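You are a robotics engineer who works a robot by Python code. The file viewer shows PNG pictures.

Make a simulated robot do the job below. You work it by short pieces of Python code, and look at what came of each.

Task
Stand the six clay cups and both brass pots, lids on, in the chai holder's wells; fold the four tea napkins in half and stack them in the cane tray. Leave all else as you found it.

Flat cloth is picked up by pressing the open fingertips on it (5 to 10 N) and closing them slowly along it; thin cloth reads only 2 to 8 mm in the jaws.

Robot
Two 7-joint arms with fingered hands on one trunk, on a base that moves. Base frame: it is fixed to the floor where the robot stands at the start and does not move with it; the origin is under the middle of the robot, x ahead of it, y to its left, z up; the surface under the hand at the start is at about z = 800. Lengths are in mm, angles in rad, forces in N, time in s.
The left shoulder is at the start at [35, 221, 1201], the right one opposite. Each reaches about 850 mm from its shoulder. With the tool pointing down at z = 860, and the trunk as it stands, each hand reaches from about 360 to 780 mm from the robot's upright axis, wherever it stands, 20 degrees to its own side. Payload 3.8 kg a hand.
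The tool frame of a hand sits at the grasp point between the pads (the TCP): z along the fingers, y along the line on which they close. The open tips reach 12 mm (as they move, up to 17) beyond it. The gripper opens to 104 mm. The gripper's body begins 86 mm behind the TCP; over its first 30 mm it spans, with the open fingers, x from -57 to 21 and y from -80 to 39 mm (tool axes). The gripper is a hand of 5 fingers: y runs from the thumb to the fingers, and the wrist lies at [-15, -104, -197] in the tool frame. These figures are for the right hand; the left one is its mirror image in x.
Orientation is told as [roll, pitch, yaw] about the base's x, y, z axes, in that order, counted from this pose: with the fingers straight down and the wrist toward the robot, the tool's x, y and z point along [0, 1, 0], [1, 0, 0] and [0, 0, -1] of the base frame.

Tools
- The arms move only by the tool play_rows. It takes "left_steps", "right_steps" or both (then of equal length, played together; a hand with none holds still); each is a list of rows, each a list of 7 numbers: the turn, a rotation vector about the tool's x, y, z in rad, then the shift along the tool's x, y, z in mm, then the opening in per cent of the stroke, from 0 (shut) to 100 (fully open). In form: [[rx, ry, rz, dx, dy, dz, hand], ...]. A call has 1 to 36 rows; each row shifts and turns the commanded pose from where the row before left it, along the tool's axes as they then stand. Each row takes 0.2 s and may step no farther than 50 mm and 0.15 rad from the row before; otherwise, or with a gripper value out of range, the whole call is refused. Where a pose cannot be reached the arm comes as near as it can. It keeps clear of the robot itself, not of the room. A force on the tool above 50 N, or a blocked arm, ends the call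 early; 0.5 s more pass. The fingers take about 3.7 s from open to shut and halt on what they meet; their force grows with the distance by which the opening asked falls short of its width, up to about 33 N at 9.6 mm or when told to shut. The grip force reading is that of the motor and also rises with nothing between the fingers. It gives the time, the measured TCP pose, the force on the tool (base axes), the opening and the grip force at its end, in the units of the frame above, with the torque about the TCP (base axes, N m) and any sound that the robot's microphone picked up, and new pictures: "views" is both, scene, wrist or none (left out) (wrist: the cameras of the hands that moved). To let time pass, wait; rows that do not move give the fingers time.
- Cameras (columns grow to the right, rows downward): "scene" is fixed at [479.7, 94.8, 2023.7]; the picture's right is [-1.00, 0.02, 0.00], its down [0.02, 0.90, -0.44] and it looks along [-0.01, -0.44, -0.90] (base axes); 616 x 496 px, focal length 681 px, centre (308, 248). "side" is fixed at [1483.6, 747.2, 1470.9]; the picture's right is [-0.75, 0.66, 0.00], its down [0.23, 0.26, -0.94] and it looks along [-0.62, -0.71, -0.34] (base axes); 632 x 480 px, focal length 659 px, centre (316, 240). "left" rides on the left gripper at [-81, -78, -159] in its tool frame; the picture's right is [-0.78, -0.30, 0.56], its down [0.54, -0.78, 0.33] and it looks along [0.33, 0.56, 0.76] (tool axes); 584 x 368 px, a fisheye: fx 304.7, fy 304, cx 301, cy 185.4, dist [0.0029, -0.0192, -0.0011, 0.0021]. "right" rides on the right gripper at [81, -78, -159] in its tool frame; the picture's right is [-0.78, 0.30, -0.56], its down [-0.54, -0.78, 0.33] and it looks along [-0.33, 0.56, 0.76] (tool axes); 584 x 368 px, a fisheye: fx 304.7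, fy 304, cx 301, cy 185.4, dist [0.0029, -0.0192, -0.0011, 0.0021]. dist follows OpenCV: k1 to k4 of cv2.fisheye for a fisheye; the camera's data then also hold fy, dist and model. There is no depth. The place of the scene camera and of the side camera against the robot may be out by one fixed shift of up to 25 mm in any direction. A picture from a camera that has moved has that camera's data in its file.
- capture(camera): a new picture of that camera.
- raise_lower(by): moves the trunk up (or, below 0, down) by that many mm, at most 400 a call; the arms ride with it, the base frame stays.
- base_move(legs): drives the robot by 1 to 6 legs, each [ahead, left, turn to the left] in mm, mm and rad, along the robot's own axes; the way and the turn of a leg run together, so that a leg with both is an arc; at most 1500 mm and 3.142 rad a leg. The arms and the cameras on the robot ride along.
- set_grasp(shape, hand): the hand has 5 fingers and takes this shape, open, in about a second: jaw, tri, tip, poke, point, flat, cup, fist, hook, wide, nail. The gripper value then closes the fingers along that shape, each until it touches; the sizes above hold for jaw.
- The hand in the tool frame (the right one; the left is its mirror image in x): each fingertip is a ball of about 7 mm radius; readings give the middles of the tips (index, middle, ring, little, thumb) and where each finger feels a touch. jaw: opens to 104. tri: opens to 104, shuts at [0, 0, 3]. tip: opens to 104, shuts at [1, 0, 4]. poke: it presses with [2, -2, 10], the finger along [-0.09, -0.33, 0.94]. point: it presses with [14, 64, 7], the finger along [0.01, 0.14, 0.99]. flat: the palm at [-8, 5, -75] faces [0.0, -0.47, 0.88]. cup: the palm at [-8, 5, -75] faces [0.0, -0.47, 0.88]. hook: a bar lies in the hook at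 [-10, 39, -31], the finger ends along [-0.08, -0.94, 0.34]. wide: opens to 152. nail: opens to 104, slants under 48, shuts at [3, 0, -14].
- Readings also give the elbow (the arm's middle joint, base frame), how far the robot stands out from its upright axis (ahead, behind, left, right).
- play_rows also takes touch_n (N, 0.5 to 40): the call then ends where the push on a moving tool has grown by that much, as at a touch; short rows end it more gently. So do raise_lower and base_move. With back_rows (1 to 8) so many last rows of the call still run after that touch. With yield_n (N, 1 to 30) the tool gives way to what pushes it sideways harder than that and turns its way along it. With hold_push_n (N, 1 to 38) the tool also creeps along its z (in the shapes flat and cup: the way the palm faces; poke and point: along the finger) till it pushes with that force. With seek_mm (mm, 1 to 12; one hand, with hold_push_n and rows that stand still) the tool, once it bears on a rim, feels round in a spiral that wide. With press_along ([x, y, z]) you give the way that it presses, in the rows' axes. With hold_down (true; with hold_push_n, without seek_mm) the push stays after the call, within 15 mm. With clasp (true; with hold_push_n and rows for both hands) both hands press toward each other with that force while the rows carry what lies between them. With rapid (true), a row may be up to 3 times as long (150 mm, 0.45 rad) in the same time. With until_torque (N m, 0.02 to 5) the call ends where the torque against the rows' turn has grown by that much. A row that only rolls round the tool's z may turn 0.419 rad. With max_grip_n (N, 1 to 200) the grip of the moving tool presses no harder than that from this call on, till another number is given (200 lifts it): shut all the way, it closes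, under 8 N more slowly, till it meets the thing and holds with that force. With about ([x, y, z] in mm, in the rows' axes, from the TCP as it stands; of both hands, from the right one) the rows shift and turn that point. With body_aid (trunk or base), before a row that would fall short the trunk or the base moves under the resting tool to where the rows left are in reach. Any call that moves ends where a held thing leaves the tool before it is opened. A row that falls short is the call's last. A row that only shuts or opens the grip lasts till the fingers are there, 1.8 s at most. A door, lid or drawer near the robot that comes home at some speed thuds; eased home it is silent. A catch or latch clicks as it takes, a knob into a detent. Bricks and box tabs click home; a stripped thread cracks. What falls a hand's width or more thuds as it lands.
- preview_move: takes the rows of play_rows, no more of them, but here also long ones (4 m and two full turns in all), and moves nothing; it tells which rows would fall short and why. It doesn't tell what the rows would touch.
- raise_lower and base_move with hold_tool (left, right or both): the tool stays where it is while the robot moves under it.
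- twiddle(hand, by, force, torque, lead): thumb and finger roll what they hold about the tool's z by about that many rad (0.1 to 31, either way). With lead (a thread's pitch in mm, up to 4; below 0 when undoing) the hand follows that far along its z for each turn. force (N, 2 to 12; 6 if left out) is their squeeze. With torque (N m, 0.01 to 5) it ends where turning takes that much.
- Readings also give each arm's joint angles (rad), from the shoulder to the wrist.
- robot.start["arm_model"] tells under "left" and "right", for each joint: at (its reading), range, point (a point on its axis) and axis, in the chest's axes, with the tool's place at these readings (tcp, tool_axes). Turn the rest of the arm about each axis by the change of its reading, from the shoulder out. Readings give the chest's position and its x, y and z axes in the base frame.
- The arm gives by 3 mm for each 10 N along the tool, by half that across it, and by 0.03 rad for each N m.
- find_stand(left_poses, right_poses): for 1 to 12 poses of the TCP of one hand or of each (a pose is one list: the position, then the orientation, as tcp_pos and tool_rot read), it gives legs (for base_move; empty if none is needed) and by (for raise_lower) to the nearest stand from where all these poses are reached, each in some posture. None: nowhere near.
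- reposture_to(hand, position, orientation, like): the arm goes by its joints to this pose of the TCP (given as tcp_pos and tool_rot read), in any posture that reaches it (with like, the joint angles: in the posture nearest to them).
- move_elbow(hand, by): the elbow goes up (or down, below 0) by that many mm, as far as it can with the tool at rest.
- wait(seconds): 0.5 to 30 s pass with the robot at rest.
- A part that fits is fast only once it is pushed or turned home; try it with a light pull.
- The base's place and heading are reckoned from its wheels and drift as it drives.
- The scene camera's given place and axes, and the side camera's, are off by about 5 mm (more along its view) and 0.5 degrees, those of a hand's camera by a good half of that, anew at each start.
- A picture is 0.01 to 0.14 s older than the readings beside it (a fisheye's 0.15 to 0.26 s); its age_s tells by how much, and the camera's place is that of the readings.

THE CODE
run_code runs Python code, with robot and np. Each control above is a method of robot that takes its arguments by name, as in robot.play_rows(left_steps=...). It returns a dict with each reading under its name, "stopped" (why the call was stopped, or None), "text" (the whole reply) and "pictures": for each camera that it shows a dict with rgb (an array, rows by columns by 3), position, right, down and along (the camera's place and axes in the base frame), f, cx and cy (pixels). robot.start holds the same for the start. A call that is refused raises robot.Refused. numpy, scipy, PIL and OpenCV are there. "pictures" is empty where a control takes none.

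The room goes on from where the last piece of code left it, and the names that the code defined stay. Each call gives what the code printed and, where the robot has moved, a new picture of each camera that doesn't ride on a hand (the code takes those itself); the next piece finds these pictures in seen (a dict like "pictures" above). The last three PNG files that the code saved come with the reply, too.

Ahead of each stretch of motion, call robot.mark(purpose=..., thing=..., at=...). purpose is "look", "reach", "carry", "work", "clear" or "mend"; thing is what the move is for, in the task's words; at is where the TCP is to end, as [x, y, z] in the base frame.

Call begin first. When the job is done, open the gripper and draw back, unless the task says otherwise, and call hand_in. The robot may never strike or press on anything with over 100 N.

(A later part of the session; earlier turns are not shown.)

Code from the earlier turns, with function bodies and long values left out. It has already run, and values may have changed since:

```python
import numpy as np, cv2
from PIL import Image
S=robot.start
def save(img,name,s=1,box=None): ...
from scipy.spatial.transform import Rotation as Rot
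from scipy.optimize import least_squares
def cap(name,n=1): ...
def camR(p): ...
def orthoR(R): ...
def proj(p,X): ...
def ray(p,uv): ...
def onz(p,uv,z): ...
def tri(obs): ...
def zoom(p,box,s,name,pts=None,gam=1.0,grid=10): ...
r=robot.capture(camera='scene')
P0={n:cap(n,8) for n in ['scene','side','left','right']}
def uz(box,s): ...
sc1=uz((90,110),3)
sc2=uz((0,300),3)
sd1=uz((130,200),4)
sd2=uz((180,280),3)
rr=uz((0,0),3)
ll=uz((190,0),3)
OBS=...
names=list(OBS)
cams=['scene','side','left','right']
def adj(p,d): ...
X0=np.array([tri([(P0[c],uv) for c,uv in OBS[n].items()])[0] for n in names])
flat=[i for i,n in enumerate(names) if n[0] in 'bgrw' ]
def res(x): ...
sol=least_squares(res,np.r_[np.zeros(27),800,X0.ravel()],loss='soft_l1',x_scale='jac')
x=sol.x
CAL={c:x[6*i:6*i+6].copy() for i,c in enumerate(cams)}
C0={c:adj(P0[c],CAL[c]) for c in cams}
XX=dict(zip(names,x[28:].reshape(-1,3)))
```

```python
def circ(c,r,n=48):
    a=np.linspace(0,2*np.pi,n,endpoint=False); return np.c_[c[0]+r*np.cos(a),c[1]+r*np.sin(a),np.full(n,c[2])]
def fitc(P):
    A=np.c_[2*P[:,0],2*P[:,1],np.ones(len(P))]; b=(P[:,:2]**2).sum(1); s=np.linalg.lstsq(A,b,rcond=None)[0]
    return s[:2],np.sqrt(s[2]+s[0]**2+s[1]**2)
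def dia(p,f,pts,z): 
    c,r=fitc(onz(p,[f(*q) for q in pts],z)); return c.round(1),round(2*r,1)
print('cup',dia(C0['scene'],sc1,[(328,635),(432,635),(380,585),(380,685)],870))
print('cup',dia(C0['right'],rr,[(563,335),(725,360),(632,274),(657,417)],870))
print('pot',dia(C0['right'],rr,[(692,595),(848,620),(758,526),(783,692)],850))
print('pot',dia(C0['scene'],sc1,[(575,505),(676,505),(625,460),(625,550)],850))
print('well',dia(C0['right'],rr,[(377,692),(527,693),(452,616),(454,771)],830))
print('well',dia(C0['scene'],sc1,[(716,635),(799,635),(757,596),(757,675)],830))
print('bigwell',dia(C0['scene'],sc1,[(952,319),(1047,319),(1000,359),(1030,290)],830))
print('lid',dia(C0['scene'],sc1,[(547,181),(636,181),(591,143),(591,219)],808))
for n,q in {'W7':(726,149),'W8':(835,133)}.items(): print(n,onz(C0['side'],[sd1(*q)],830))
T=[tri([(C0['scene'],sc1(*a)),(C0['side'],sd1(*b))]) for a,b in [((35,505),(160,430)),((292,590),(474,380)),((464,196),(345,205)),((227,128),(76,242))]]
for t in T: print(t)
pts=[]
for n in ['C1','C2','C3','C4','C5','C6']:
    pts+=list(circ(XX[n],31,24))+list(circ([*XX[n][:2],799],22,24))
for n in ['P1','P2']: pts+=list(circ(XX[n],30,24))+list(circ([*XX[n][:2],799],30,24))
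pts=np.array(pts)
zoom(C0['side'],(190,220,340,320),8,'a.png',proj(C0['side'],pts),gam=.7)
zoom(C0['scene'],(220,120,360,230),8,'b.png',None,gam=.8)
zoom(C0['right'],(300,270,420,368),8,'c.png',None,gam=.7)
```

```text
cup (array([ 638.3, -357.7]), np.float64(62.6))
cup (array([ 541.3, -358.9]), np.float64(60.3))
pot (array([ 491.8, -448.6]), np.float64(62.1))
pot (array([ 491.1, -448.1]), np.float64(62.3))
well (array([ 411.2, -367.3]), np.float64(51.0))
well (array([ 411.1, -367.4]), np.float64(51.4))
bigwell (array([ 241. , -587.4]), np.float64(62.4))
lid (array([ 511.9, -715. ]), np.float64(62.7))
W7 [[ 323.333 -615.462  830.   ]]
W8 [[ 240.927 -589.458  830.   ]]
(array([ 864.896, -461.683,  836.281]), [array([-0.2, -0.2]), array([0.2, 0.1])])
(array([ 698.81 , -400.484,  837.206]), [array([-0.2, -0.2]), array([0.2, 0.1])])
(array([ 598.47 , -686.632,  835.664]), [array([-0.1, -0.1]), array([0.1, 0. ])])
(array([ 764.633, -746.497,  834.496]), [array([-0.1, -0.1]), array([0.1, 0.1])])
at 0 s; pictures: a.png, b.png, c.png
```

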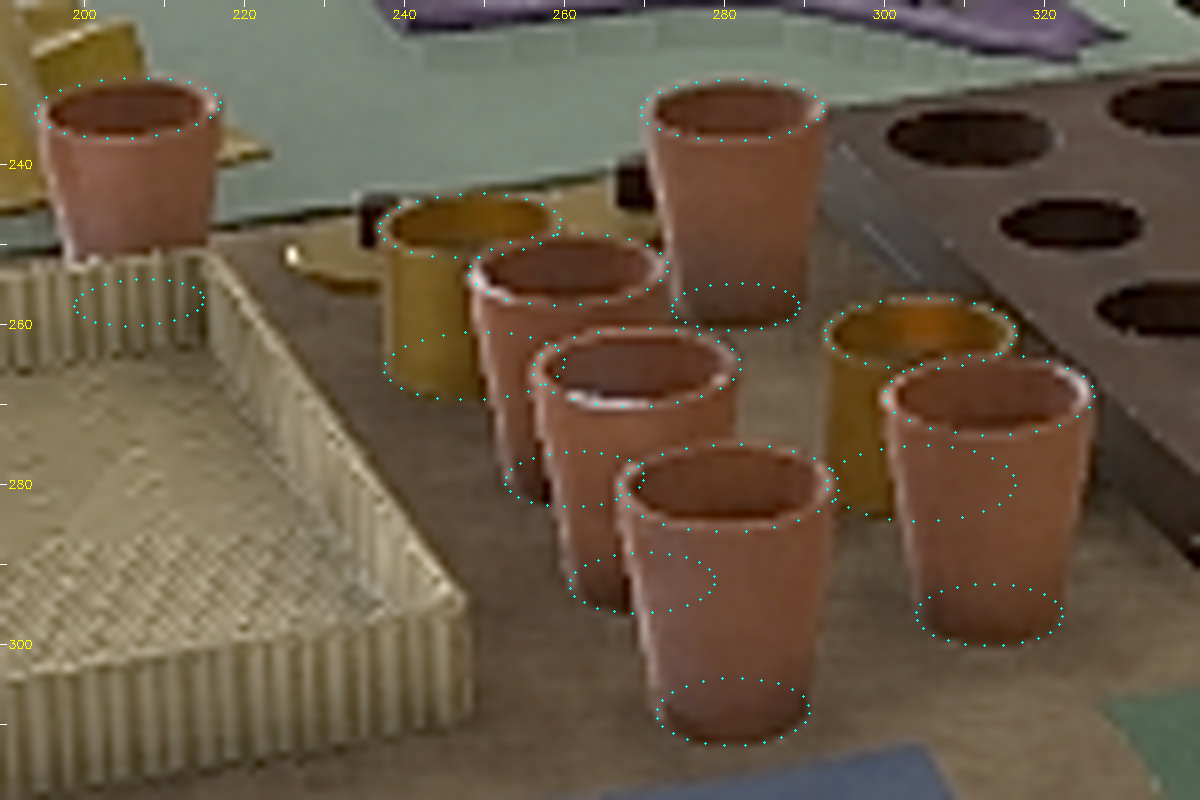

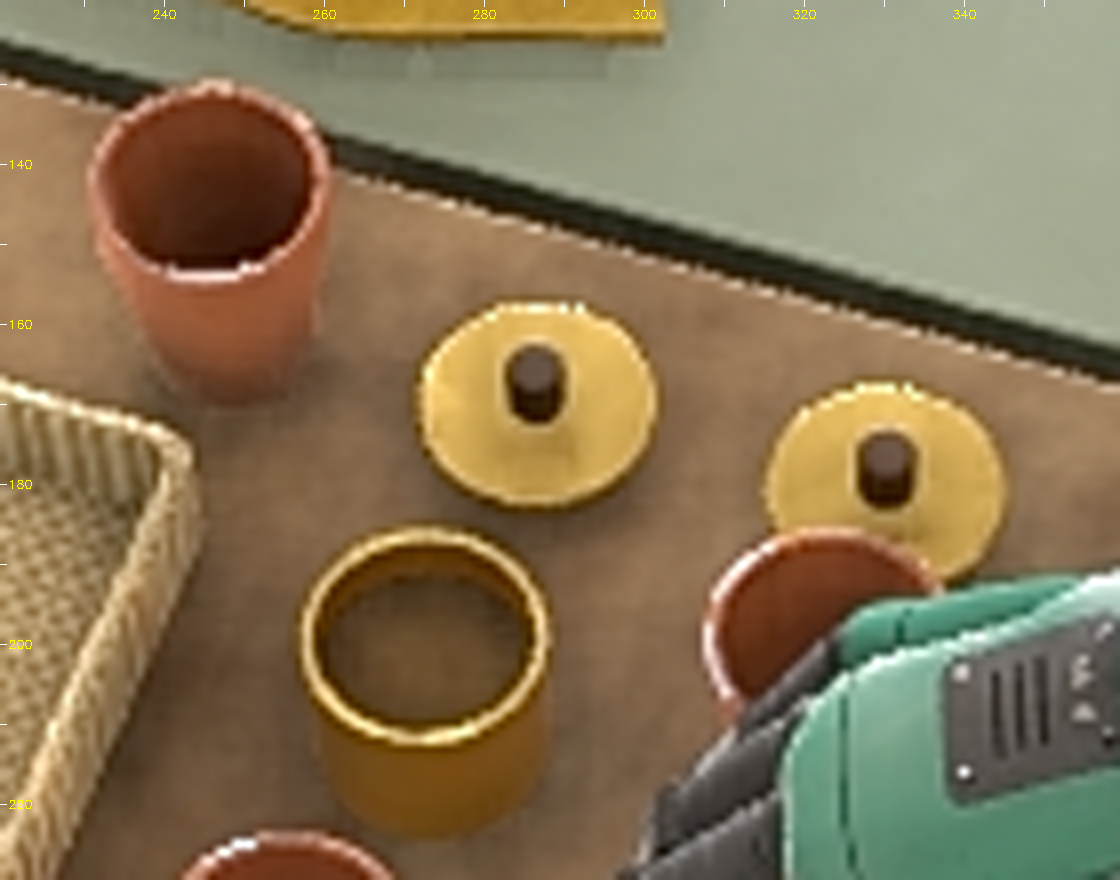

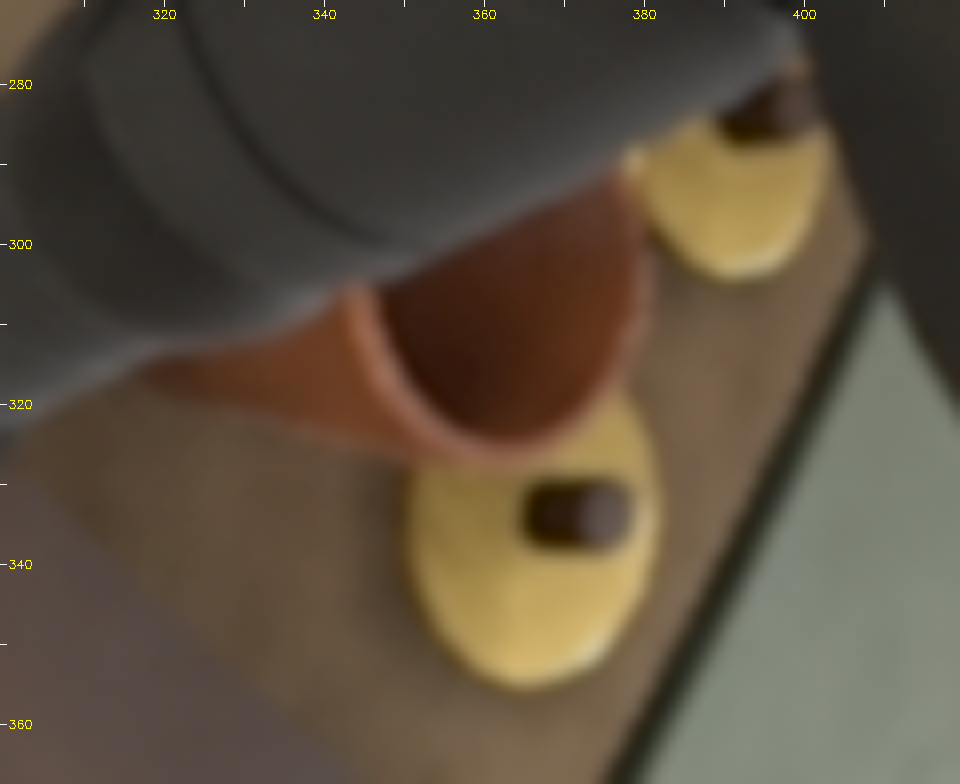

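```python
XX['W7']=np.array([322.6,-615.5,830.])
ang=np.arctan2(-(XX['W1'][0]-XX['W5'][0]),(XX['W1'][1]-XX['W5'][1])); print(np.degrees(ang))
U=np.array([np.cos(ang),np.sin(ang),0]); V=np.array([-np.sin(ang),np.cos(ang),0]); Z=np.array([0,0,1.])
def uv(X): X=np.array(X); return np.stack([X@U,X@V,X[...,2]],-1)
def xy(u,v,z): return u*U+v*V+z*Z
for n in XX: print(n,uv(XX[n]).round(0),end='; ')
print([uv(t[0]).round(0) for t in T])
print('table edges',uv(onz(C0['scene'],[sc2(262,0),sc2(0,505),sc2(1288,160),sc2(1172,585),sc1(277,28),sc1(1137,263)],799)).round(0))
for name,ps in {'C5':[[593,-743,858,0,0,-0.7]],'cups':[[593,-743,858,0,0,-0.7],[512,-714,818,0,0,-0.7],[638,-358,858,0,0,0],[330,-339,860,0,0,-0.3],[241,-587,850,0,0,-1.0]],
  'tray':[[*xy(940,-400,810),0,0,ang]]}.items():
    r=robot.find_stand(right_poses=ps); print(name,r)
zoom(C0['side'],(420,100,632,480),3,'a.png',gam=.55)
zoom(C0['scene'],(380,200,616,496),3,'b.png',gam=.6)
```

```text
-19.50757298685617
bA [929. -79. 799.]; bB [678. -85. 799.]; bC [669. 164. 798.]; bD [920. 170. 798.]; gA [621. -91. 799.]; gB [370. -72. 799.]; gC [388. 176. 798.]; gD [638. 157. 799.]; rA [921. 197. 799.]; rB [669. 208. 799.]; wA [633. 202. 799.]; wB [380. 201. 799.]; wC [376. 449. 799.]; tC [343. 474. 796.]; h1 [ 557. -164.  829.]; h2 [ 377. -164.  829.]; W1 [ 510. -209.  830.]; W2 [ 424. -209.  830.]; W3 [ 510. -294.  830.]; W4 [ 424. -294.  830.]; W5 [ 510. -379.  830.]; W6 [ 424. -378.  830.]; W8 [ 423. -473.  830.]; C1 [ 721. -124.  869.]; C2 [ 628. -158.  870.]; C3 [ 718. -218.  870.]; C4 [ 713. -302.  871.]; C5 [ 807. -503.  870.]; C6 [ 617. -423.  871.]; P1 [ 612. -258.  850.]; P2 [ 716. -405.  849.]; K1 [ 721. -502.  825.]; K2 [ 627. -506.  825.]; W7 [ 510. -472.  830.]; [array([ 969., -146.,  836.]), array([ 792., -144.,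  837.]), array([ 793., -447.,  836.]), array([ 970., -448.,  834.])]
table edges [[ 992. -108.  799.]
 [ 994.  222.  799.]
 [ 341. -212.  799.]
 [ 343.   51.  799.]
 [ 986. -561.  799.]
 [ 343. -564.  799.]]
C5 {'stopped': None, 'text': 'legs: [[150.0, -75.0, 0.0]]\nby: -100.0', 'legs': [[150.0, -75.0, 0.0]], 'by': -100.0, 'pictures': {}}
cups {'stopped': None, 'text': 'legs: [[0.0, -225.0, 0.0], [0.0, 0.0, 0.524]]\nby: 100.0', 'legs': [[0.0, -225.0, 0.0], [0.0, 0.0, 0.524]], 'by': 100.0, 'pictures': {}}
tray {'stopped': None, 'text': 'legs: [[150.0, -150.0, 0.0], [0.0, 0.0, 0.262]]\nby: -100.0', 'legs': [[150.0, -150.0, 0.0], [0.0, 0.0, 0.262]], 'by': -100.0, 'pictures': {}}
at 0 s; pictures: scene, side, a.png, b.png
```

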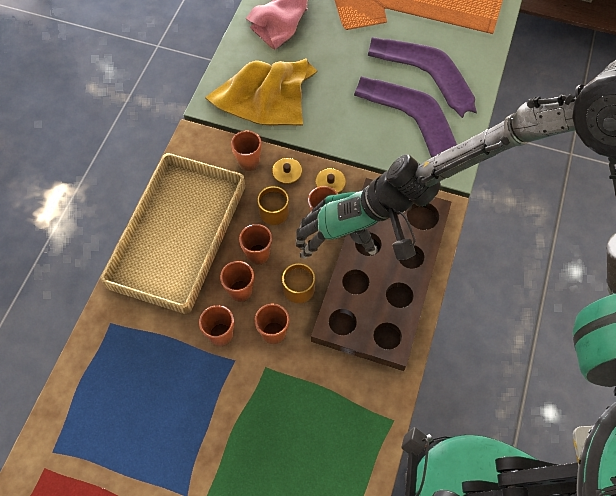

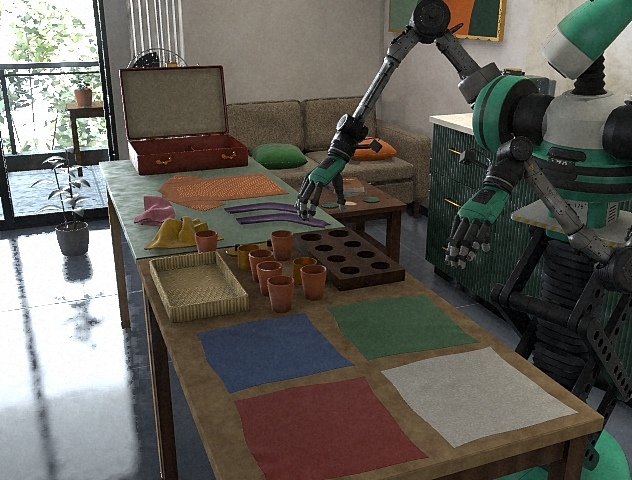

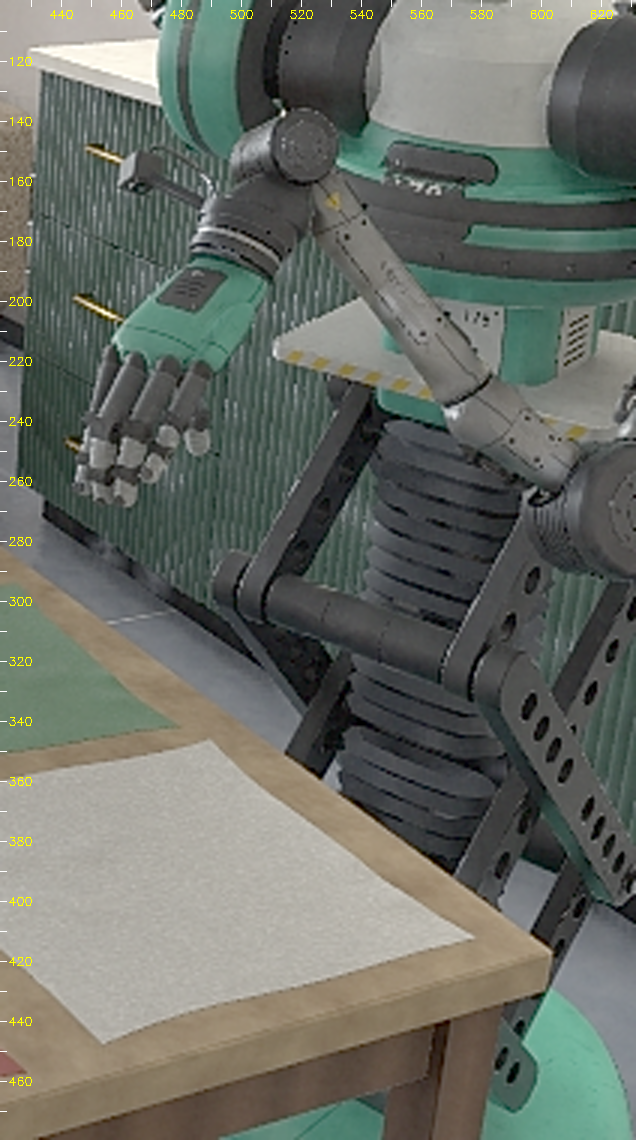

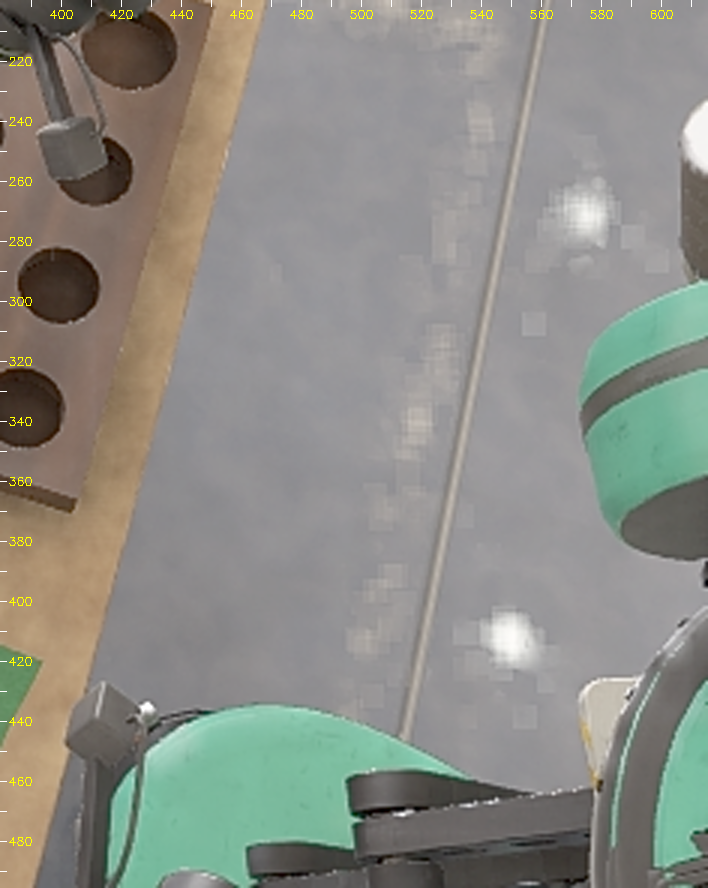

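```python
s3=uz((420,100),3); c3=uz((380,200),3)
print('scissor outer right end',tri([(C0['scene'],c3(375,792)),(C0['side'],s3(228,575))]))
print('scissor bar',tri([(C0['scene'],c3(385,835)),(C0['side'],s3(262,590))]))
print('plate corner',tri([(C0['scene'],c3(585,688)),(C0['side'],s3(275,345))]))
for y in (130,150,170):
    d=ray(C0['side'],[s3(493,678)])[0]; t=(y-C0['side']['position'][1])/d[1]; print('left knee',y,C0['side']['position']+t*d)
print('base outline',[onz(C0['scene'],[c3(*q)],z).round(0) for q in [(110,820),(200,712),(280,705),(400,735)] for z in (250,)])
print('apron', [ (lambda d:uv(C0['side']['position']+d*((460-C0['side']['position']@V)/(d@V))).round(0))(ray(C0['side'],[s3(*q)])[0]) for q in [(430,1025),(430,1078),(495,1010),(550,990)]])
print('chair feet',uv(onz(C0['right'],[rr(947,103),rr(1023,78),rr(1073,212),rr(1118,190),rr(1145,300)],0)).round(0))
l2=uz((0,0),2)
print('other table feet',uv(onz(C0['left'],[l2(472,85),l2(330,190),l2(303,280),l2(228,415)],0)).round(0))
zoom(C0['left'],(0,0,300,368),3,'a.png',gam=.7)
zoom(C0['right'],(270,0,584,260),4,'b.png',gam=.6)
```

```text
scissor outer right end (array([ 132.96 , -118.036,  773.175]), [array([-0.6, -0.8]), array([0.7, 0.1])])
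scissor bar (array([127.155, -91.836, 766.97 ]), [array([0.6, 0.8]), array([-0.7, -0.1])])
plate corner (array([  69.291, -138.117,  959.204]), [array([0.1, 0.1]), array([-0.1, -0. ])])
left knee 130 [160.633 130.    782.553]
left knee 150 [205.204 150.    805.597]
left knee 170 [249.776 170.    828.642]
base outline [array([[ 208., -176.,  250.]]), array([[ 124., -262.,  250.]]), array([[  55., -267.,  250.]]), array([[ -43., -240.,  250.]])]
apron [array([411., 460., 755.]), array([405., 460., 717.]), array([363., 460., 753.]), array([323., 460., 755.])]
chair feet [[2402.  288.    0.]
 [2829.  291.    0.]
 [2530. -112.    0.]
 [2825. -127.    0.]
 [2538. -401.    0.]]
other table feet [[2608. 1466.    0.]
 [2585. 2579.    0.]
 [1987. 2597.    0.]
 [1382. 3238.    0.]]
at 0 s; pictures: a.png, b.png
```

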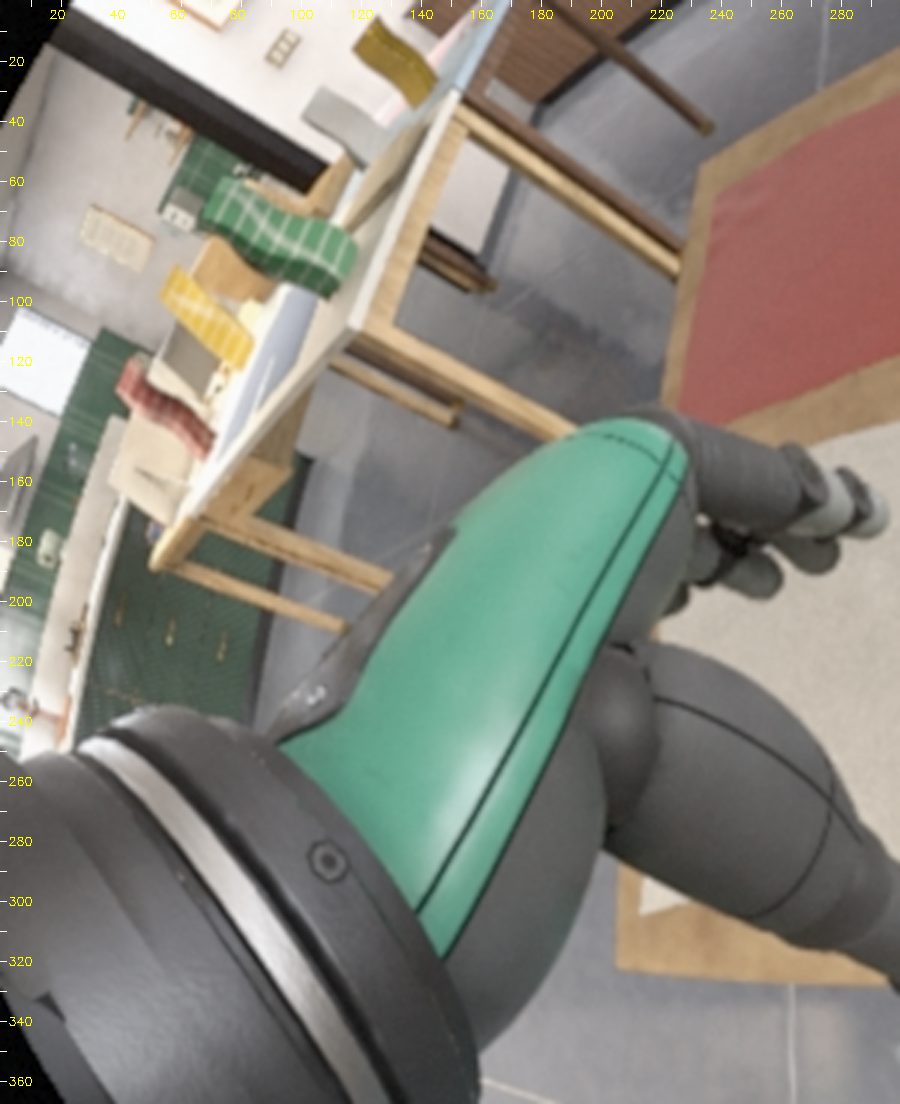

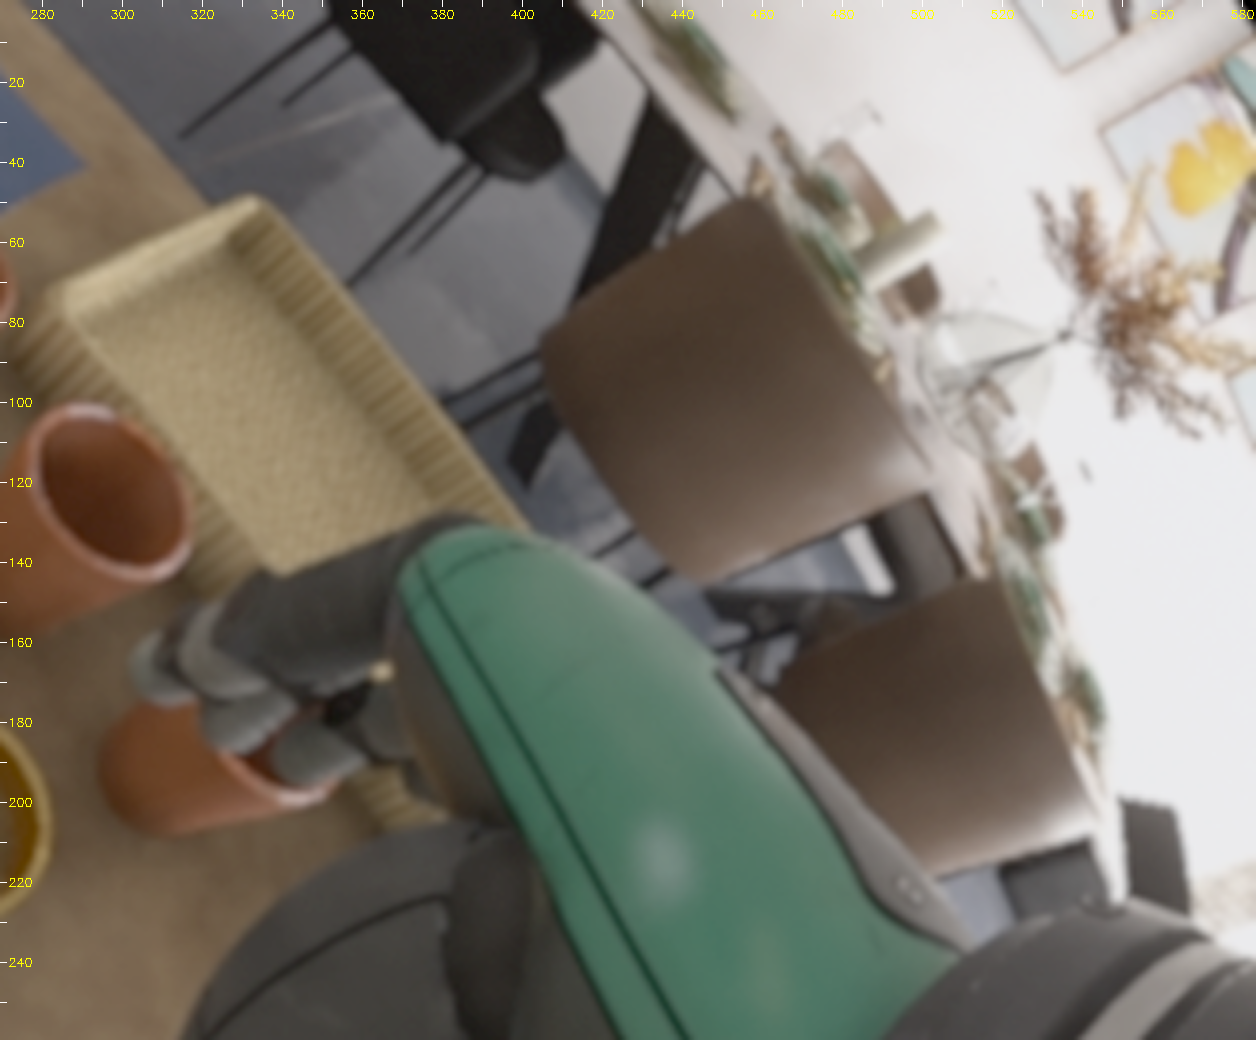

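```python
R0=np.array([[0,1,0],[1,0,0],[0,0,-1.]]).T
def Rm(rpy): return Rot.from_euler('xyz',rpy).as_matrix()@R0
def rpy(R): return Rot.from_matrix(R@R0.T).as_euler('xyz')
AM=S['arm_model']
def fk(h,q):
    m=AM[h]; R=np.eye(3); t=np.zeros(3); pts=[]; ax=[]
    for i in range(7):
        p=np.array(m['point'][i]); a=np.array(m['axis'][i]); a=a/np.linalg.norm(a)
        pts.append(R@p+t); ax.append(R@a)
        Ri=Rot.from_rotvec(a*(q[i]-m['at'][i])).as_matrix()
        t=R@(p-Ri@p)+t; R=R@Ri
    return R@np.array(m['tcp'])+t, R@orthoR(np.array(m['tool_axes']).T), np.array(pts), np.array(ax)
def ik(h,p,R,q0,w=0.0,iters=60):
    lo,hi=np.array(AM[h]['range']).T; mid=(lo+hi)/2; q=np.array(q0,float)
    for it in range(iters):
        P,Rr,pts,ax=fk(h,q); e=np.r_[(p-P)/300,Rot.from_matrix(R@Rr.T).as_rotvec()]
        J=np.vstack([np.cross(ax,P-pts).T/300,ax.T]); Ji=J.T@np.linalg.inv(J@J.T+1e-3*np.eye(6))
        g=-((q-mid)/((hi-lo)/2))**5*w
        dq=Ji@e+(np.eye(7)-Ji@J)@g*(it<iters-8)
        q=np.clip(q+dq*min(1,.3/(abs(dq).max()+1e-9)),lo,hi)
    P,Rr,pts,ax=fk(h,q)
    return q,np.linalg.norm(p-P)+300*np.linalg.norm(Rot.from_matrix(R@Rr.T).as_rotvec()),np.minimum(q-lo,hi-q).min(),pts[3]
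CH_R=np.array(S['chest axes']).T; CH_p=np.array(S['chest position'])
def tochest(stand,P,rp):  # stand=(u,v,heading rel table), P in table coords
    Rz=Rot.from_euler('z',stand[2]).as_matrix()
    pr=Rz.T@(np.array(P,float)-[stand[0],stand[1],0]); Rr=Rz.T@Rm(rp)
    return CH_R.T@(pr-CH_p),CH_R.T@Rr
for stand in [(110,-110,0),(100,-140,0),(80,-150,.34)]:
    print(stand)
    for n in ['C1','C2','C5','K1','K2','P2','W1','W2','W4','W6','W7','W8']:
        out=[]
        for yaw in (-.785,-.4,0,.4,.785):
            P=uv(XX[n]); P[2]=820 if n[0]=='K' else 858
            q,e,m,el=ik('right',*tochest(stand,P,[0,0,yaw]),AM['right']['at'],.5)
            out.append('%5.1f/%.2f'%(e,m))
        print('  ',n,*out)
```

```text
(110, -110, 0)
   C1 435.6/0.00 370.2/0.00 307.8/0.00 267.2/0.00 354.5/0.00
   C2 294.5/0.00 227.5/0.00 154.8/0.00  95.9/0.00  73.6/0.00
   C5 217.1/0.00 176.0/0.00 187.4/0.00 320.3/0.00 244.6/0.00
   K1  64.5/0.00  35.4/0.00  29.5/0.00  90.6/0.00 187.8/0.00
   K2   0.0/0.09   0.0/0.16   0.0/0.19   0.0/0.18   0.0/0.07
   P2  40.2/0.00   0.0/0.01   0.0/0.05  12.0/0.00  28.9/0.00
   W1 150.0/0.00  81.1/0.00   0.0/0.01   0.0/0.09   0.0/0.14
   W2   0.0/0.20   0.0/0.08   0.0/0.00   6.7/0.00   0.0/0.05
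   W4   0.0/0.04  32.3/0.00  62.7/0.00  33.8/0.00   0.0/0.05
   W6  16.9/0.00  56.9/0.00  43.3/0.00   0.0/0.03   0.0/0.15
   W7   0.0/0.27   0.0/0.26   0.0/0.32   0.0/0.44   0.0/0.51
   W8   0.0/0.01   0.0/0.02   0.0/0.09   0.0/0.21   0.0/0.35
(100, -140, 0)
   C1 491.4/0.00 427.3/0.00 365.7/0.00 324.8/0.00 414.3/0.00
   C2 351.8/0.00 287.1/0.00 217.3/0.00 161.0/0.00 138.5/0.00
   C5 247.0/0.00 200.1/0.00 213.9/0.00 327.5/0.00 418.5/0.00
   K1  96.2/0.00  51.8/0.00  59.1/0.00  94.5/0.00 184.8/0.00
   K2   0.0/0.05   0.0/0.11   0.0/0.15   0.0/0.16   0.0/0.06
   P2  95.9/0.00  16.9/0.00   0.0/0.01  65.8/0.00  47.8/0.00
   W1 207.4/0.00 143.2/0.00  58.4/0.00   0.0/0.03   0.0/0.08
   W2   0.0/0.20   0.0/0.17   0.0/0.08   0.0/0.05   0.0/0.09
   W4   0.0/0.12   0.0/0.02  26.3/0.00  11.2/0.00   0.0/0.07
   W6   0.0/0.02  34.9/0.00  37.3/0.00   0.0/0.02   0.0/0.13
   W7   0.0/0.28   0.0/0.25   0.0/0.30   0.0/0.41   0.0/0.44
   W8   0.0/0.02   0.0/0.00   0.0/0.06   0.0/0.17   0.0/0.30
(80, -150, 0.34)
   C1 253.8/0.00 177.6/0.00 100.8/0.00  43.9/0.00 166.7/0.00
   C2 114.4/0.00  37.4/0.00   0.0/0.04   0.0/0.10   0.0/0.14
   C5   8.9/0.00   0.0/0.06   0.0/0.07  45.1/0.00 103.1/0.00
   K1   0.0/0.15   0.0/0.24   0.0/0.29   0.0/0.23   0.0/0.06
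   K2   0.0/0.62   0.0/0.60   0.0/0.66   0.0/0.61   0.0/0.72
   P2   0.0/0.18   0.0/0.28   0.0/0.36   0.0/0.27   0.0/0.30
   W1   0.9/0.00   0.0/0.15   0.0/0.14   0.0/0.13   0.0/0.19
   W2   0.0/0.15   0.0/0.03  46.4/0.00  77.8/0.00  49.9/0.00
   W4  17.8/0.00  97.9/0.00 156.2/0.00 142.2/0.00  66.8/0.00
   W6 100.7/0.00 162.8/0.00 158.3/0.00  82.9/0.00   0.0/0.02
   W7   0.0/0.13   0.0/0.11   0.0/0.17   0.0/0.28   0.0/0.42
   W8  92.1/0.00  90.4/0.00  26.4/0.00   0.0/0.08   0.0/0.21
at 0 s; pictures: none, as the robot has not moved
```

```python
def rodr(a,t):
    K=np.array([[0,-a[2],a[1]],[a[2],0,-a[0]],[-a[1],a[0],0]]); return np.eye(3)+np.sin(t)*K+(1-np.cos(t))*K@K
MD={h:(np.array(AM[h]['point']),np.array(AM[h]['axis'])/np.linalg.norm(AM[h]['axis'],axis=1)[:,None],np.array(AM[h]['at']),np.array(AM[h]['tcp']),orthoR(np.array(AM[h]['tool_axes']).T)) for h in AM}
def fk(h,q):
    Pp,A,at,tcp,TR=MD[h]; R=np.eye(3); t=np.zeros(3); pts=[]; ax=[]
    for i in range(7):
        p=Pp[i]; pts.append(R@p+t); ax.append(R@A[i]); Ri=rodr(A[i],q[i]-at[i]); t=R@(p-Ri@p)+t; R=R@Ri
    return R@tcp+t,R@TR,np.array(pts),np.array(ax)
def ik(h,p,R,q0,mg=0.0):
    lo,hi=np.array(AM[h]['range']).T; lo=lo+mg; hi=hi-mg
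    def f(q):
        P,Rr,_,_=fk(h,q); return np.r_[(P-p)/300,Rot.from_matrix(Rr@R.T).as_rotvec()]
    def J(q):
        P,Rr,pts,ax=fk(h,q); return np.vstack([np.cross(ax,P-pts).T/300,ax.T])
    s=least_squares(f,np.clip(q0,lo+1e-3,hi-1e-3),J,bounds=(lo,hi),max_nfev=40)
    return s.x,300*np.linalg.norm(s.fun),fk(h,s.x)[2][3]
rng=np.random.default_rng(0)
def sols(h,p,R,n=12,mg=.1):
    lo,hi=np.array(AM[h]['range']).T; o=[]
    for i in range(n):
        q,e,el=ik(h,p,R,rng.uniform(lo,hi),mg)
        if e<1: o.append((q,el))
    return o
for n,yaw in [('C1',0),('C5',-.4),('W2',0),('W8',0),('W1',.785),('W6',.785),('W6',-.785)]:
    P=uv(XX[n]); P[2]=858
    print(n,yaw)
    for q,el in sorted(sols('right',*tochest((110,-110,0),P,[0,0,yaw]),14),key=lambda a:a[1][2]): print('   ',q.round(2),(CH_R@el+CH_p).round(0))
```

```text
C1 0
    [ 1.15  0.29 -1.27  1.3   0.52 -1.21  1.04] [ 291. -278. 1069.]
    [ 1.68  0.25 -2.05  1.3  -2.13  0.89 -1.72] [ 325. -267. 1193.]
C5 -0.4
    [ 1.01  0.11  0.36  0.78 -0.27 -1.04  0.07] [ 282. -264. 1048.]
    [ 1.12  0.56 -0.82  0.78  0.63 -0.96  0.56] [ 267. -359. 1085.]
    [ 1.25 -0.14  1.2   0.78 -0.93 -0.86 -0.24] [ 309. -208. 1095.]
    [ 1.59 -0.12  2.05  0.78  1.49  0.57  2.77] [ 327. -212. 1168.]
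    [ 1.63  0.6  -2.15  0.78  1.5  -0.62  0.82] [ 290. -366. 1178.]
    [ 1.68 -0.07  2.27  0.79  1.25  0.48  2.8 ] [ 329. -223. 1187.]
W2 0
W8 0
W1 0.785
    [ 0.1   0.38 -0.29  2.19 -2.56  1.43  2.9 ] [  67. -322.  927.]
    [ 1.65  1.03 -2.05  2.2   0.82 -0.64  0.73] [ 209. -457. 1186.]
    [ 2.02  0.85 -2.46  2.2   0.68 -0.46  1.09] [ 237. -428. 1253.]
    [-0.97  2.46  0.49  2.19 -2.7   0.36 -1.67] [ 254. -393. 1295.]
    [-0.97  2.46  0.49  2.19  0.44 -0.36  1.48] [ 254. -393. 1295.]
W6 0.785
    [-0.51  0.65  0.38  2.36  1.11 -1.26 -0.57] [ -69. -406.  998.]
    [-0.53  0.7   0.38  2.36  1.13 -1.21 -0.55] [ -68. -417. 1009.]
    [-0.8   1.07  0.48  2.36 -1.89  0.87  2.76] [ -47. -484. 1100.]
    [-0.12  2.   -0.54  2.36 -2.03  0.11 -2.9 ] [  82. -493. 1300.]
    [-0.14  2.01 -0.52  2.36 -2.11  0.09 -2.81] [  85. -491. 1304.]
    [-0.25  2.11 -0.46  2.36 -0.38 -0.05  1.81] [ 106. -478. 1323.]
W6 -0.785
at 0 s; pictures: none, as the robot has not moved
```

```python
QN=np.array([1.65,.8,-2.05,1.7,.9,-.65,.8])
def best(h,p,R,q0):
    for mg in (.4,.25,.12,.02):
        q,e,el=ik(h,p,R,q0,mg)
        if e<.7: return mg,q,el
    return -1,q,el
for stand in [(0,0,.34),(90,-130,0),(100,-60,0),(70,-90,.34)]:
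    print(stand)
    for n in ['C1','C2','C5','K1','P2','W1','W2','W4','W6','W7','W8']:
        out=[]
        for yaw in (-.785,-.4,0,.4,.785,1.2):
            P=uv(XX[n]); P[2]=820 if n[0]=='K' else 858
            mg,q,el=best('right',*tochest(stand,P,[0,0,yaw]),QN)
            out.append('%5.2f'%mg)
        print('  ',n,*out)
```

```text
(0, 0, 0.34)
   C1  0.40 -1.00 -1.00 -1.00  0.40  0.40
   C2  0.02 -1.00 -1.00  0.25 -1.00  0.40
   C5 -1.00 -1.00 -1.00 -1.00 -1.00 -1.00
   K1 -1.00  0.25 -1.00 -1.00 -1.00 -1.00
   P2 -1.00 -1.00  0.02  0.40 -1.00 -1.00
   W1  0.12  0.25  0.25 -1.00 -1.00  0.40
   W2  0.02  0.02  0.02 -1.00 -1.00  0.12
   W4  0.02 -1.00 -1.00  0.12  0.02  0.40
   W6 -1.00 -1.00  0.25  0.40  0.25  0.02
   W7 -1.00  0.40 -1.00  0.40  0.40  0.40
   W8 -1.00  0.12 -1.00  0.40  0.40  0.25
(90, -130, 0)
   C1  0.25  0.12 -1.00 -1.00  0.40  0.25
   C2  0.40  0.12 -1.00 -1.00  0.12  0.40
   C5  0.12 -1.00  0.40 -1.00 -1.00 -1.00
   K1  0.40 -1.00 -1.00  0.40  0.25 -1.00
   P2  0.12 -1.00 -1.00  0.12  0.40  0.25
   W1  0.40  0.40  0.25  0.25 -1.00  0.40
   W2  0.25  0.02  0.02  0.02  0.12  0.12
   W4  0.12  0.02 -1.00 -1.00 -1.00  0.12
   W6  0.02 -1.00 -1.00 -1.00  0.02 -1.00
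   W7  0.25  0.12 -1.00  0.40  0.40  0.40
   W8  0.02  0.02  0.02 -1.00  0.02  0.12
(100, -60, 0)
   C1  0.40 -1.00  0.40  0.40  0.12  0.40
   C2  0.40  0.40  0.40 -1.00 -1.00  0.40
   C5 -1.00 -1.00 -1.00 -1.00 -1.00 -1.00
   K1 -1.00 -1.00  0.12  0.40 -1.00 -1.00
   P2 -1.00 -1.00 -1.00  0.12  0.40  0.40
   W1  0.25  0.12  0.12 -1.00 -1.00  0.40
   W2  0.12  0.02 -1.00 -1.00 -1.00  0.12
   W4  0.02 -1.00 -1.00 -1.00  0.12  0.25
   W6 -1.00 -1.00 -1.00 -1.00  0.12  0.12
   W7  0.02 -1.00  0.02 -1.00  0.40  0.25
   W8 -1.00 -1.00 -1.00  0.12  0.25  0.25
(70, -90, 0.34)
   C1  0.25 -1.00 -1.00 -1.00 -1.00  0.40
   C2  0.40  0.40  0.40 -1.00 -1.00 -1.00
   C5 -1.00 -1.00  0.12  0.25 -1.00 -1.00
   K1 -1.00 -1.00 -1.00  0.40  0.40 -1.00
   P2 -1.00 -1.00 -1.00 -1.00  0.40  0.40
   W1  0.02  0.12  0.02  0.12 -1.00 -1.00
   W2 -1.00 -1.00 -1.00 -1.00 -1.00  0.02
   W4 -1.00 -1.00 -1.00 -1.00 -1.00  0.02
   W6 -1.00 -1.00 -1.00  0.02 -1.00  0.12
   W7  0.02 -1.00  0.12  0.25  0.02  0.25
   W8 -1.00  0.02  0.12  0.25  0.12  0.40
at 0 s; pictures: none, as the robot has not moved
```

```python
for h in AM:
    P,R,pts,ax=fk(h,np.zeros(7)); print(h,P.round(1),R.round(3),pts.round(1),ax.round(3),sep='\n')
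```

```text
left
[   4.6  206.2 -840.2]
[[ 0.     0.799 -0.602]
 [ 1.    -0.    -0.   ]
 [-0.    -0.602 -0.799]]
[[  39.8  152.2    0.2]
 [  39.8  221.2    0.2]
 [  39.8  221.2  -87.4]
 [  69.4  221.2 -291.8]
 [  39.9  221.2 -396.7]
 [  39.9  221.2 -619.8]
 [  40.   221.2 -674.8]]
[[ 0. -1.  0.]
 [ 1.  0.  0.]
 [-0.  0.  1.]
 [ 0. -1.  0.]
 [-0.  0.  1.]
 [ 0. -1.  0.]
 [-0.  0.  1.]]
right
[   4.5 -206.1 -840. ]
[[-0.     0.799 -0.602]
 [ 1.     0.     0.   ]
 [ 0.    -0.602 -0.799]]
[[  39.8 -152.     0.3]
 [  39.8 -221.     0.3]
 [  39.7 -221.   -87.2]
 [  69.4 -221.1 -291.6]
 [  39.9 -221.1 -396.5]
 [  39.8 -221.1 -619.6]
 [  39.9 -221.1 -674.5]]
[[ 0. -1.  0.]
 [-1. -0. -0.]
 [ 0. -0. -1.]
 [ 0. -1.  0.]
 [ 0. -0. -1.]
 [ 0. -1.  0.]
 [-0. -0. -1.]]
at 0 s; pictures: none, as the robot has not moved
```

```python
def aik(h,p,R,nsw=72):
    "all solutions over swivel; returns array of q, elbow, margin"
    sg=1 if h=='left' else -1
    Sh=np.array([39.8,221.1*sg,.2]); P0_,R0_,pts,ax=fk(h,np.zeros(7)) if (h+'0') not in MD else MD[h+'0']; MD[h+'0']=(P0_,R0_,pts,ax)
    E0=pts[3]-Sh; W0=pts[5]-Sh; Rh=R@R0_.T
    W=p-Rh@(P0_-pts[5])-Sh; d=np.linalg.norm(W)
    l1=np.linalg.norm(E0); l2=np.linalg.norm(W0-E0); off=np.arctan2(29.6,292)+np.arctan2(29.5,328)
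    c=(d*d-l1*l1-l2*l2)/(2*l1*l2)
    if abs(c)>1: return np.zeros((0,7)),np.zeros((0,3)),np.zeros(0)
    q4=np.arccos(c)+off
    R4=rodr(np.array([0,-1.,0]),q4); W1=E0+R4@(W0-E0)
    n=W/d; A=Rot.align_vectors([n],[W1/np.linalg.norm(W1)])[0]
    Rs=Rot.from_rotvec(np.outer(np.linspace(0,2*np.pi,nsw,endpoint=False),n))*A
    e=Rs.as_euler('YXZ'); w=((Rs*Rot.from_matrix(R4)).inv()*Rot.from_matrix(Rh)).as_euler('ZYZ')
    wrap=lambda a:(a+np.pi)%(2*np.pi)-np.pi
    Q=[];El=[]
    for e_ in (e,np.c_[e[:,0]+np.pi,np.pi-e[:,1],e[:,2]+np.pi]):
        for w_ in (w,np.c_[w[:,0]+np.pi,-w[:,1],w[:,2]+np.pi]):
            Q.append(wrap(np.c_[-e_[:,0],sg*e_[:,1],sg*e_[:,2],np.full(nsw,q4),sg*w_[:,0],-w_[:,1],sg*w_[:,2]])); El.append(Rs.apply(E0)+Sh)
    Q=np.vstack(Q); El=np.vstack(El); lo,hi=np.array(AM[h]['range']).T
    m=np.minimum(Q-lo,hi-Q).min(1); k=m>0
    return Q[k],El[k],m[k]
for h in AM:
    p,R,_,_=fk(h,np.array(AM[h]['at'])); Q,El,m=aik(h,p,R); print(len(Q),max(np.linalg.norm(fk(h,q)[0]-p) for q in Q))
def bestn(h,p,R):
    Q,El,m=aik(h,p,R); k=(Q[:,1]<1.57)&(Q[:,5]<0)&(El[:,2]>-230)&(abs(El[:,1])>230)
    if not k.any(): return -1,None,None
    i=np.argmax(np.where(k,m,-1)); return m[i],Q[i],El[i]
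for stand in [(0,0,.34),(90,-130,0),(110,-60,0),(70,-90,.34),(120,-20,0)]:
    print(stand)
    for n in ['C1','C2','C5','K1','P2','W1','W2','W4','W6','W7','W8']:
        out=[]
        for yaw in (-.785,-.4,0,.4,.785,1.2):
            P=uv(XX[n]); P[2]=820 if n[0]=='K' else 858
            out.append('%5.2f'%bestn('right',*tochest(stand,P,[0,0,yaw]))[0])
        print('  ',n,*out)
```

```text
69 0.2187066031143528
141 0.3342366689128643
(0, 0, 0.34)
   C1  0.72  0.89  1.09  1.18  0.99  0.58
   C2  0.60  0.77  0.76  0.82  0.95  1.04
   C5 -1.00 -1.00 -1.00 -1.00 -1.00 -1.00
   K1  0.56  0.55 -1.00 -1.00 -1.00 -1.00
   P2  1.00  1.08  0.98  0.71 -1.00 -1.00
   W1  0.38  0.31  0.30  0.37  0.50  0.67
   W2  0.10  0.04  0.03  0.10  0.21  0.36
   W4  0.09  0.07  0.11  0.21  0.35  0.50
   W6  0.18  0.19  0.27  0.40  0.55  0.51
   W7  0.61  0.64  0.75  0.75  0.71  0.65
   W8  0.36  0.41  0.52  0.63  0.56  0.46
(90, -130, 0)
   C1 -1.00 -1.00  0.61  0.69  0.69  0.56
   C2  0.53  0.64  0.81  0.83  0.92  0.98
   C5  0.30  0.55  0.40 -1.00 -1.00 -1.00
   K1  0.91  1.13  1.13  0.94  0.56 -1.00
   P2  0.76  0.95  1.11  1.23  1.03  0.63
   W1  0.41  0.41  0.33  0.33  0.40  0.53
   W2  0.27  0.17  0.09  0.07  0.12  0.23
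   W4  0.13  0.03 -1.00  0.01  0.10  0.23
   W6  0.04 -1.00 -1.00  0.06  0.18  0.32
   W7  0.32  0.30  0.34  0.46  0.61  0.79
   W8  0.05  0.04  0.10  0.21  0.35  0.50
(110, -60, 0)
   C1  0.57  0.73  0.86  0.93  0.93  0.83
   C2  0.52  0.66  0.66  0.68  0.77  0.95
   C5  0.45  0.56  0.20 -1.00 -1.00 -1.00
   K1  0.98  1.18  1.08  0.84 -1.00 -1.00
   P2  0.80  1.02  1.08  1.23  1.01  0.57
   W1  0.34  0.24  0.19  0.22  0.31  0.46
   W2  0.10 -1.00 -1.00 -1.00  0.04  0.16
   W4 -1.00 -1.00 -1.00 -1.00  0.10  0.24
   W6 -1.00 -1.00  0.01  0.12  0.24  0.39
   W7  0.33  0.34  0.42  0.55  0.72  0.85
   W8  0.08  0.11  0.20  0.34  0.48  0.59
(70, -90, 0.34)
   C1  0.57  0.71  0.92  0.98  1.09  1.14
   C2  0.47  0.59  0.54  0.56  0.64  0.80
   C5  0.86  0.91  0.79  0.31 -1.00 -1.00
   K1  1.02  1.12  1.21  1.07  0.75 -1.00
   P2  0.78  0.89  0.92  1.05  1.10  0.81
   W1  0.26  0.15  0.10  0.12  0.20  0.34
   W2  0.03 -1.00 -1.00 -1.00 -1.00  0.06
   W4 -1.00 -1.00 -1.00 -1.00  0.00  0.14
   W6 -1.00 -1.00 -1.00  0.03  0.15  0.29
   W7  0.23  0.24  0.32  0.45  0.59  0.54
   W8 -1.00  0.03  0.13  0.26  0.40  0.42
(120, -20, 0)
   C1  0.60  0.76  0.96  1.05  1.04  0.95
   C2  0.51  0.63  0.58  0.62  0.72  0.90
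   C5  0.40  0.47 -1.00 -1.00 -1.00 -1.00
   K1  1.06  1.13  1.00  0.71 -1.00 -1.00
   P2  0.85  1.04  1.10  1.21  0.95  0.44
   W1  0.26  0.17  0.14  0.19  0.29  0.44
   W2  0.01 -1.00 -1.00 -1.00  0.03  0.16
   W4 -1.00 -1.00 -1.00  0.01  0.13  0.27
   W6 -1.00 -1.00  0.06  0.18  0.31  0.46
   W7  0.37  0.39  0.49  0.64  0.79  0.81
   W8  0.14  0.18  0.29  0.44  0.59  0.53
at 0 s; pictures: none, as the robot has not moved
```

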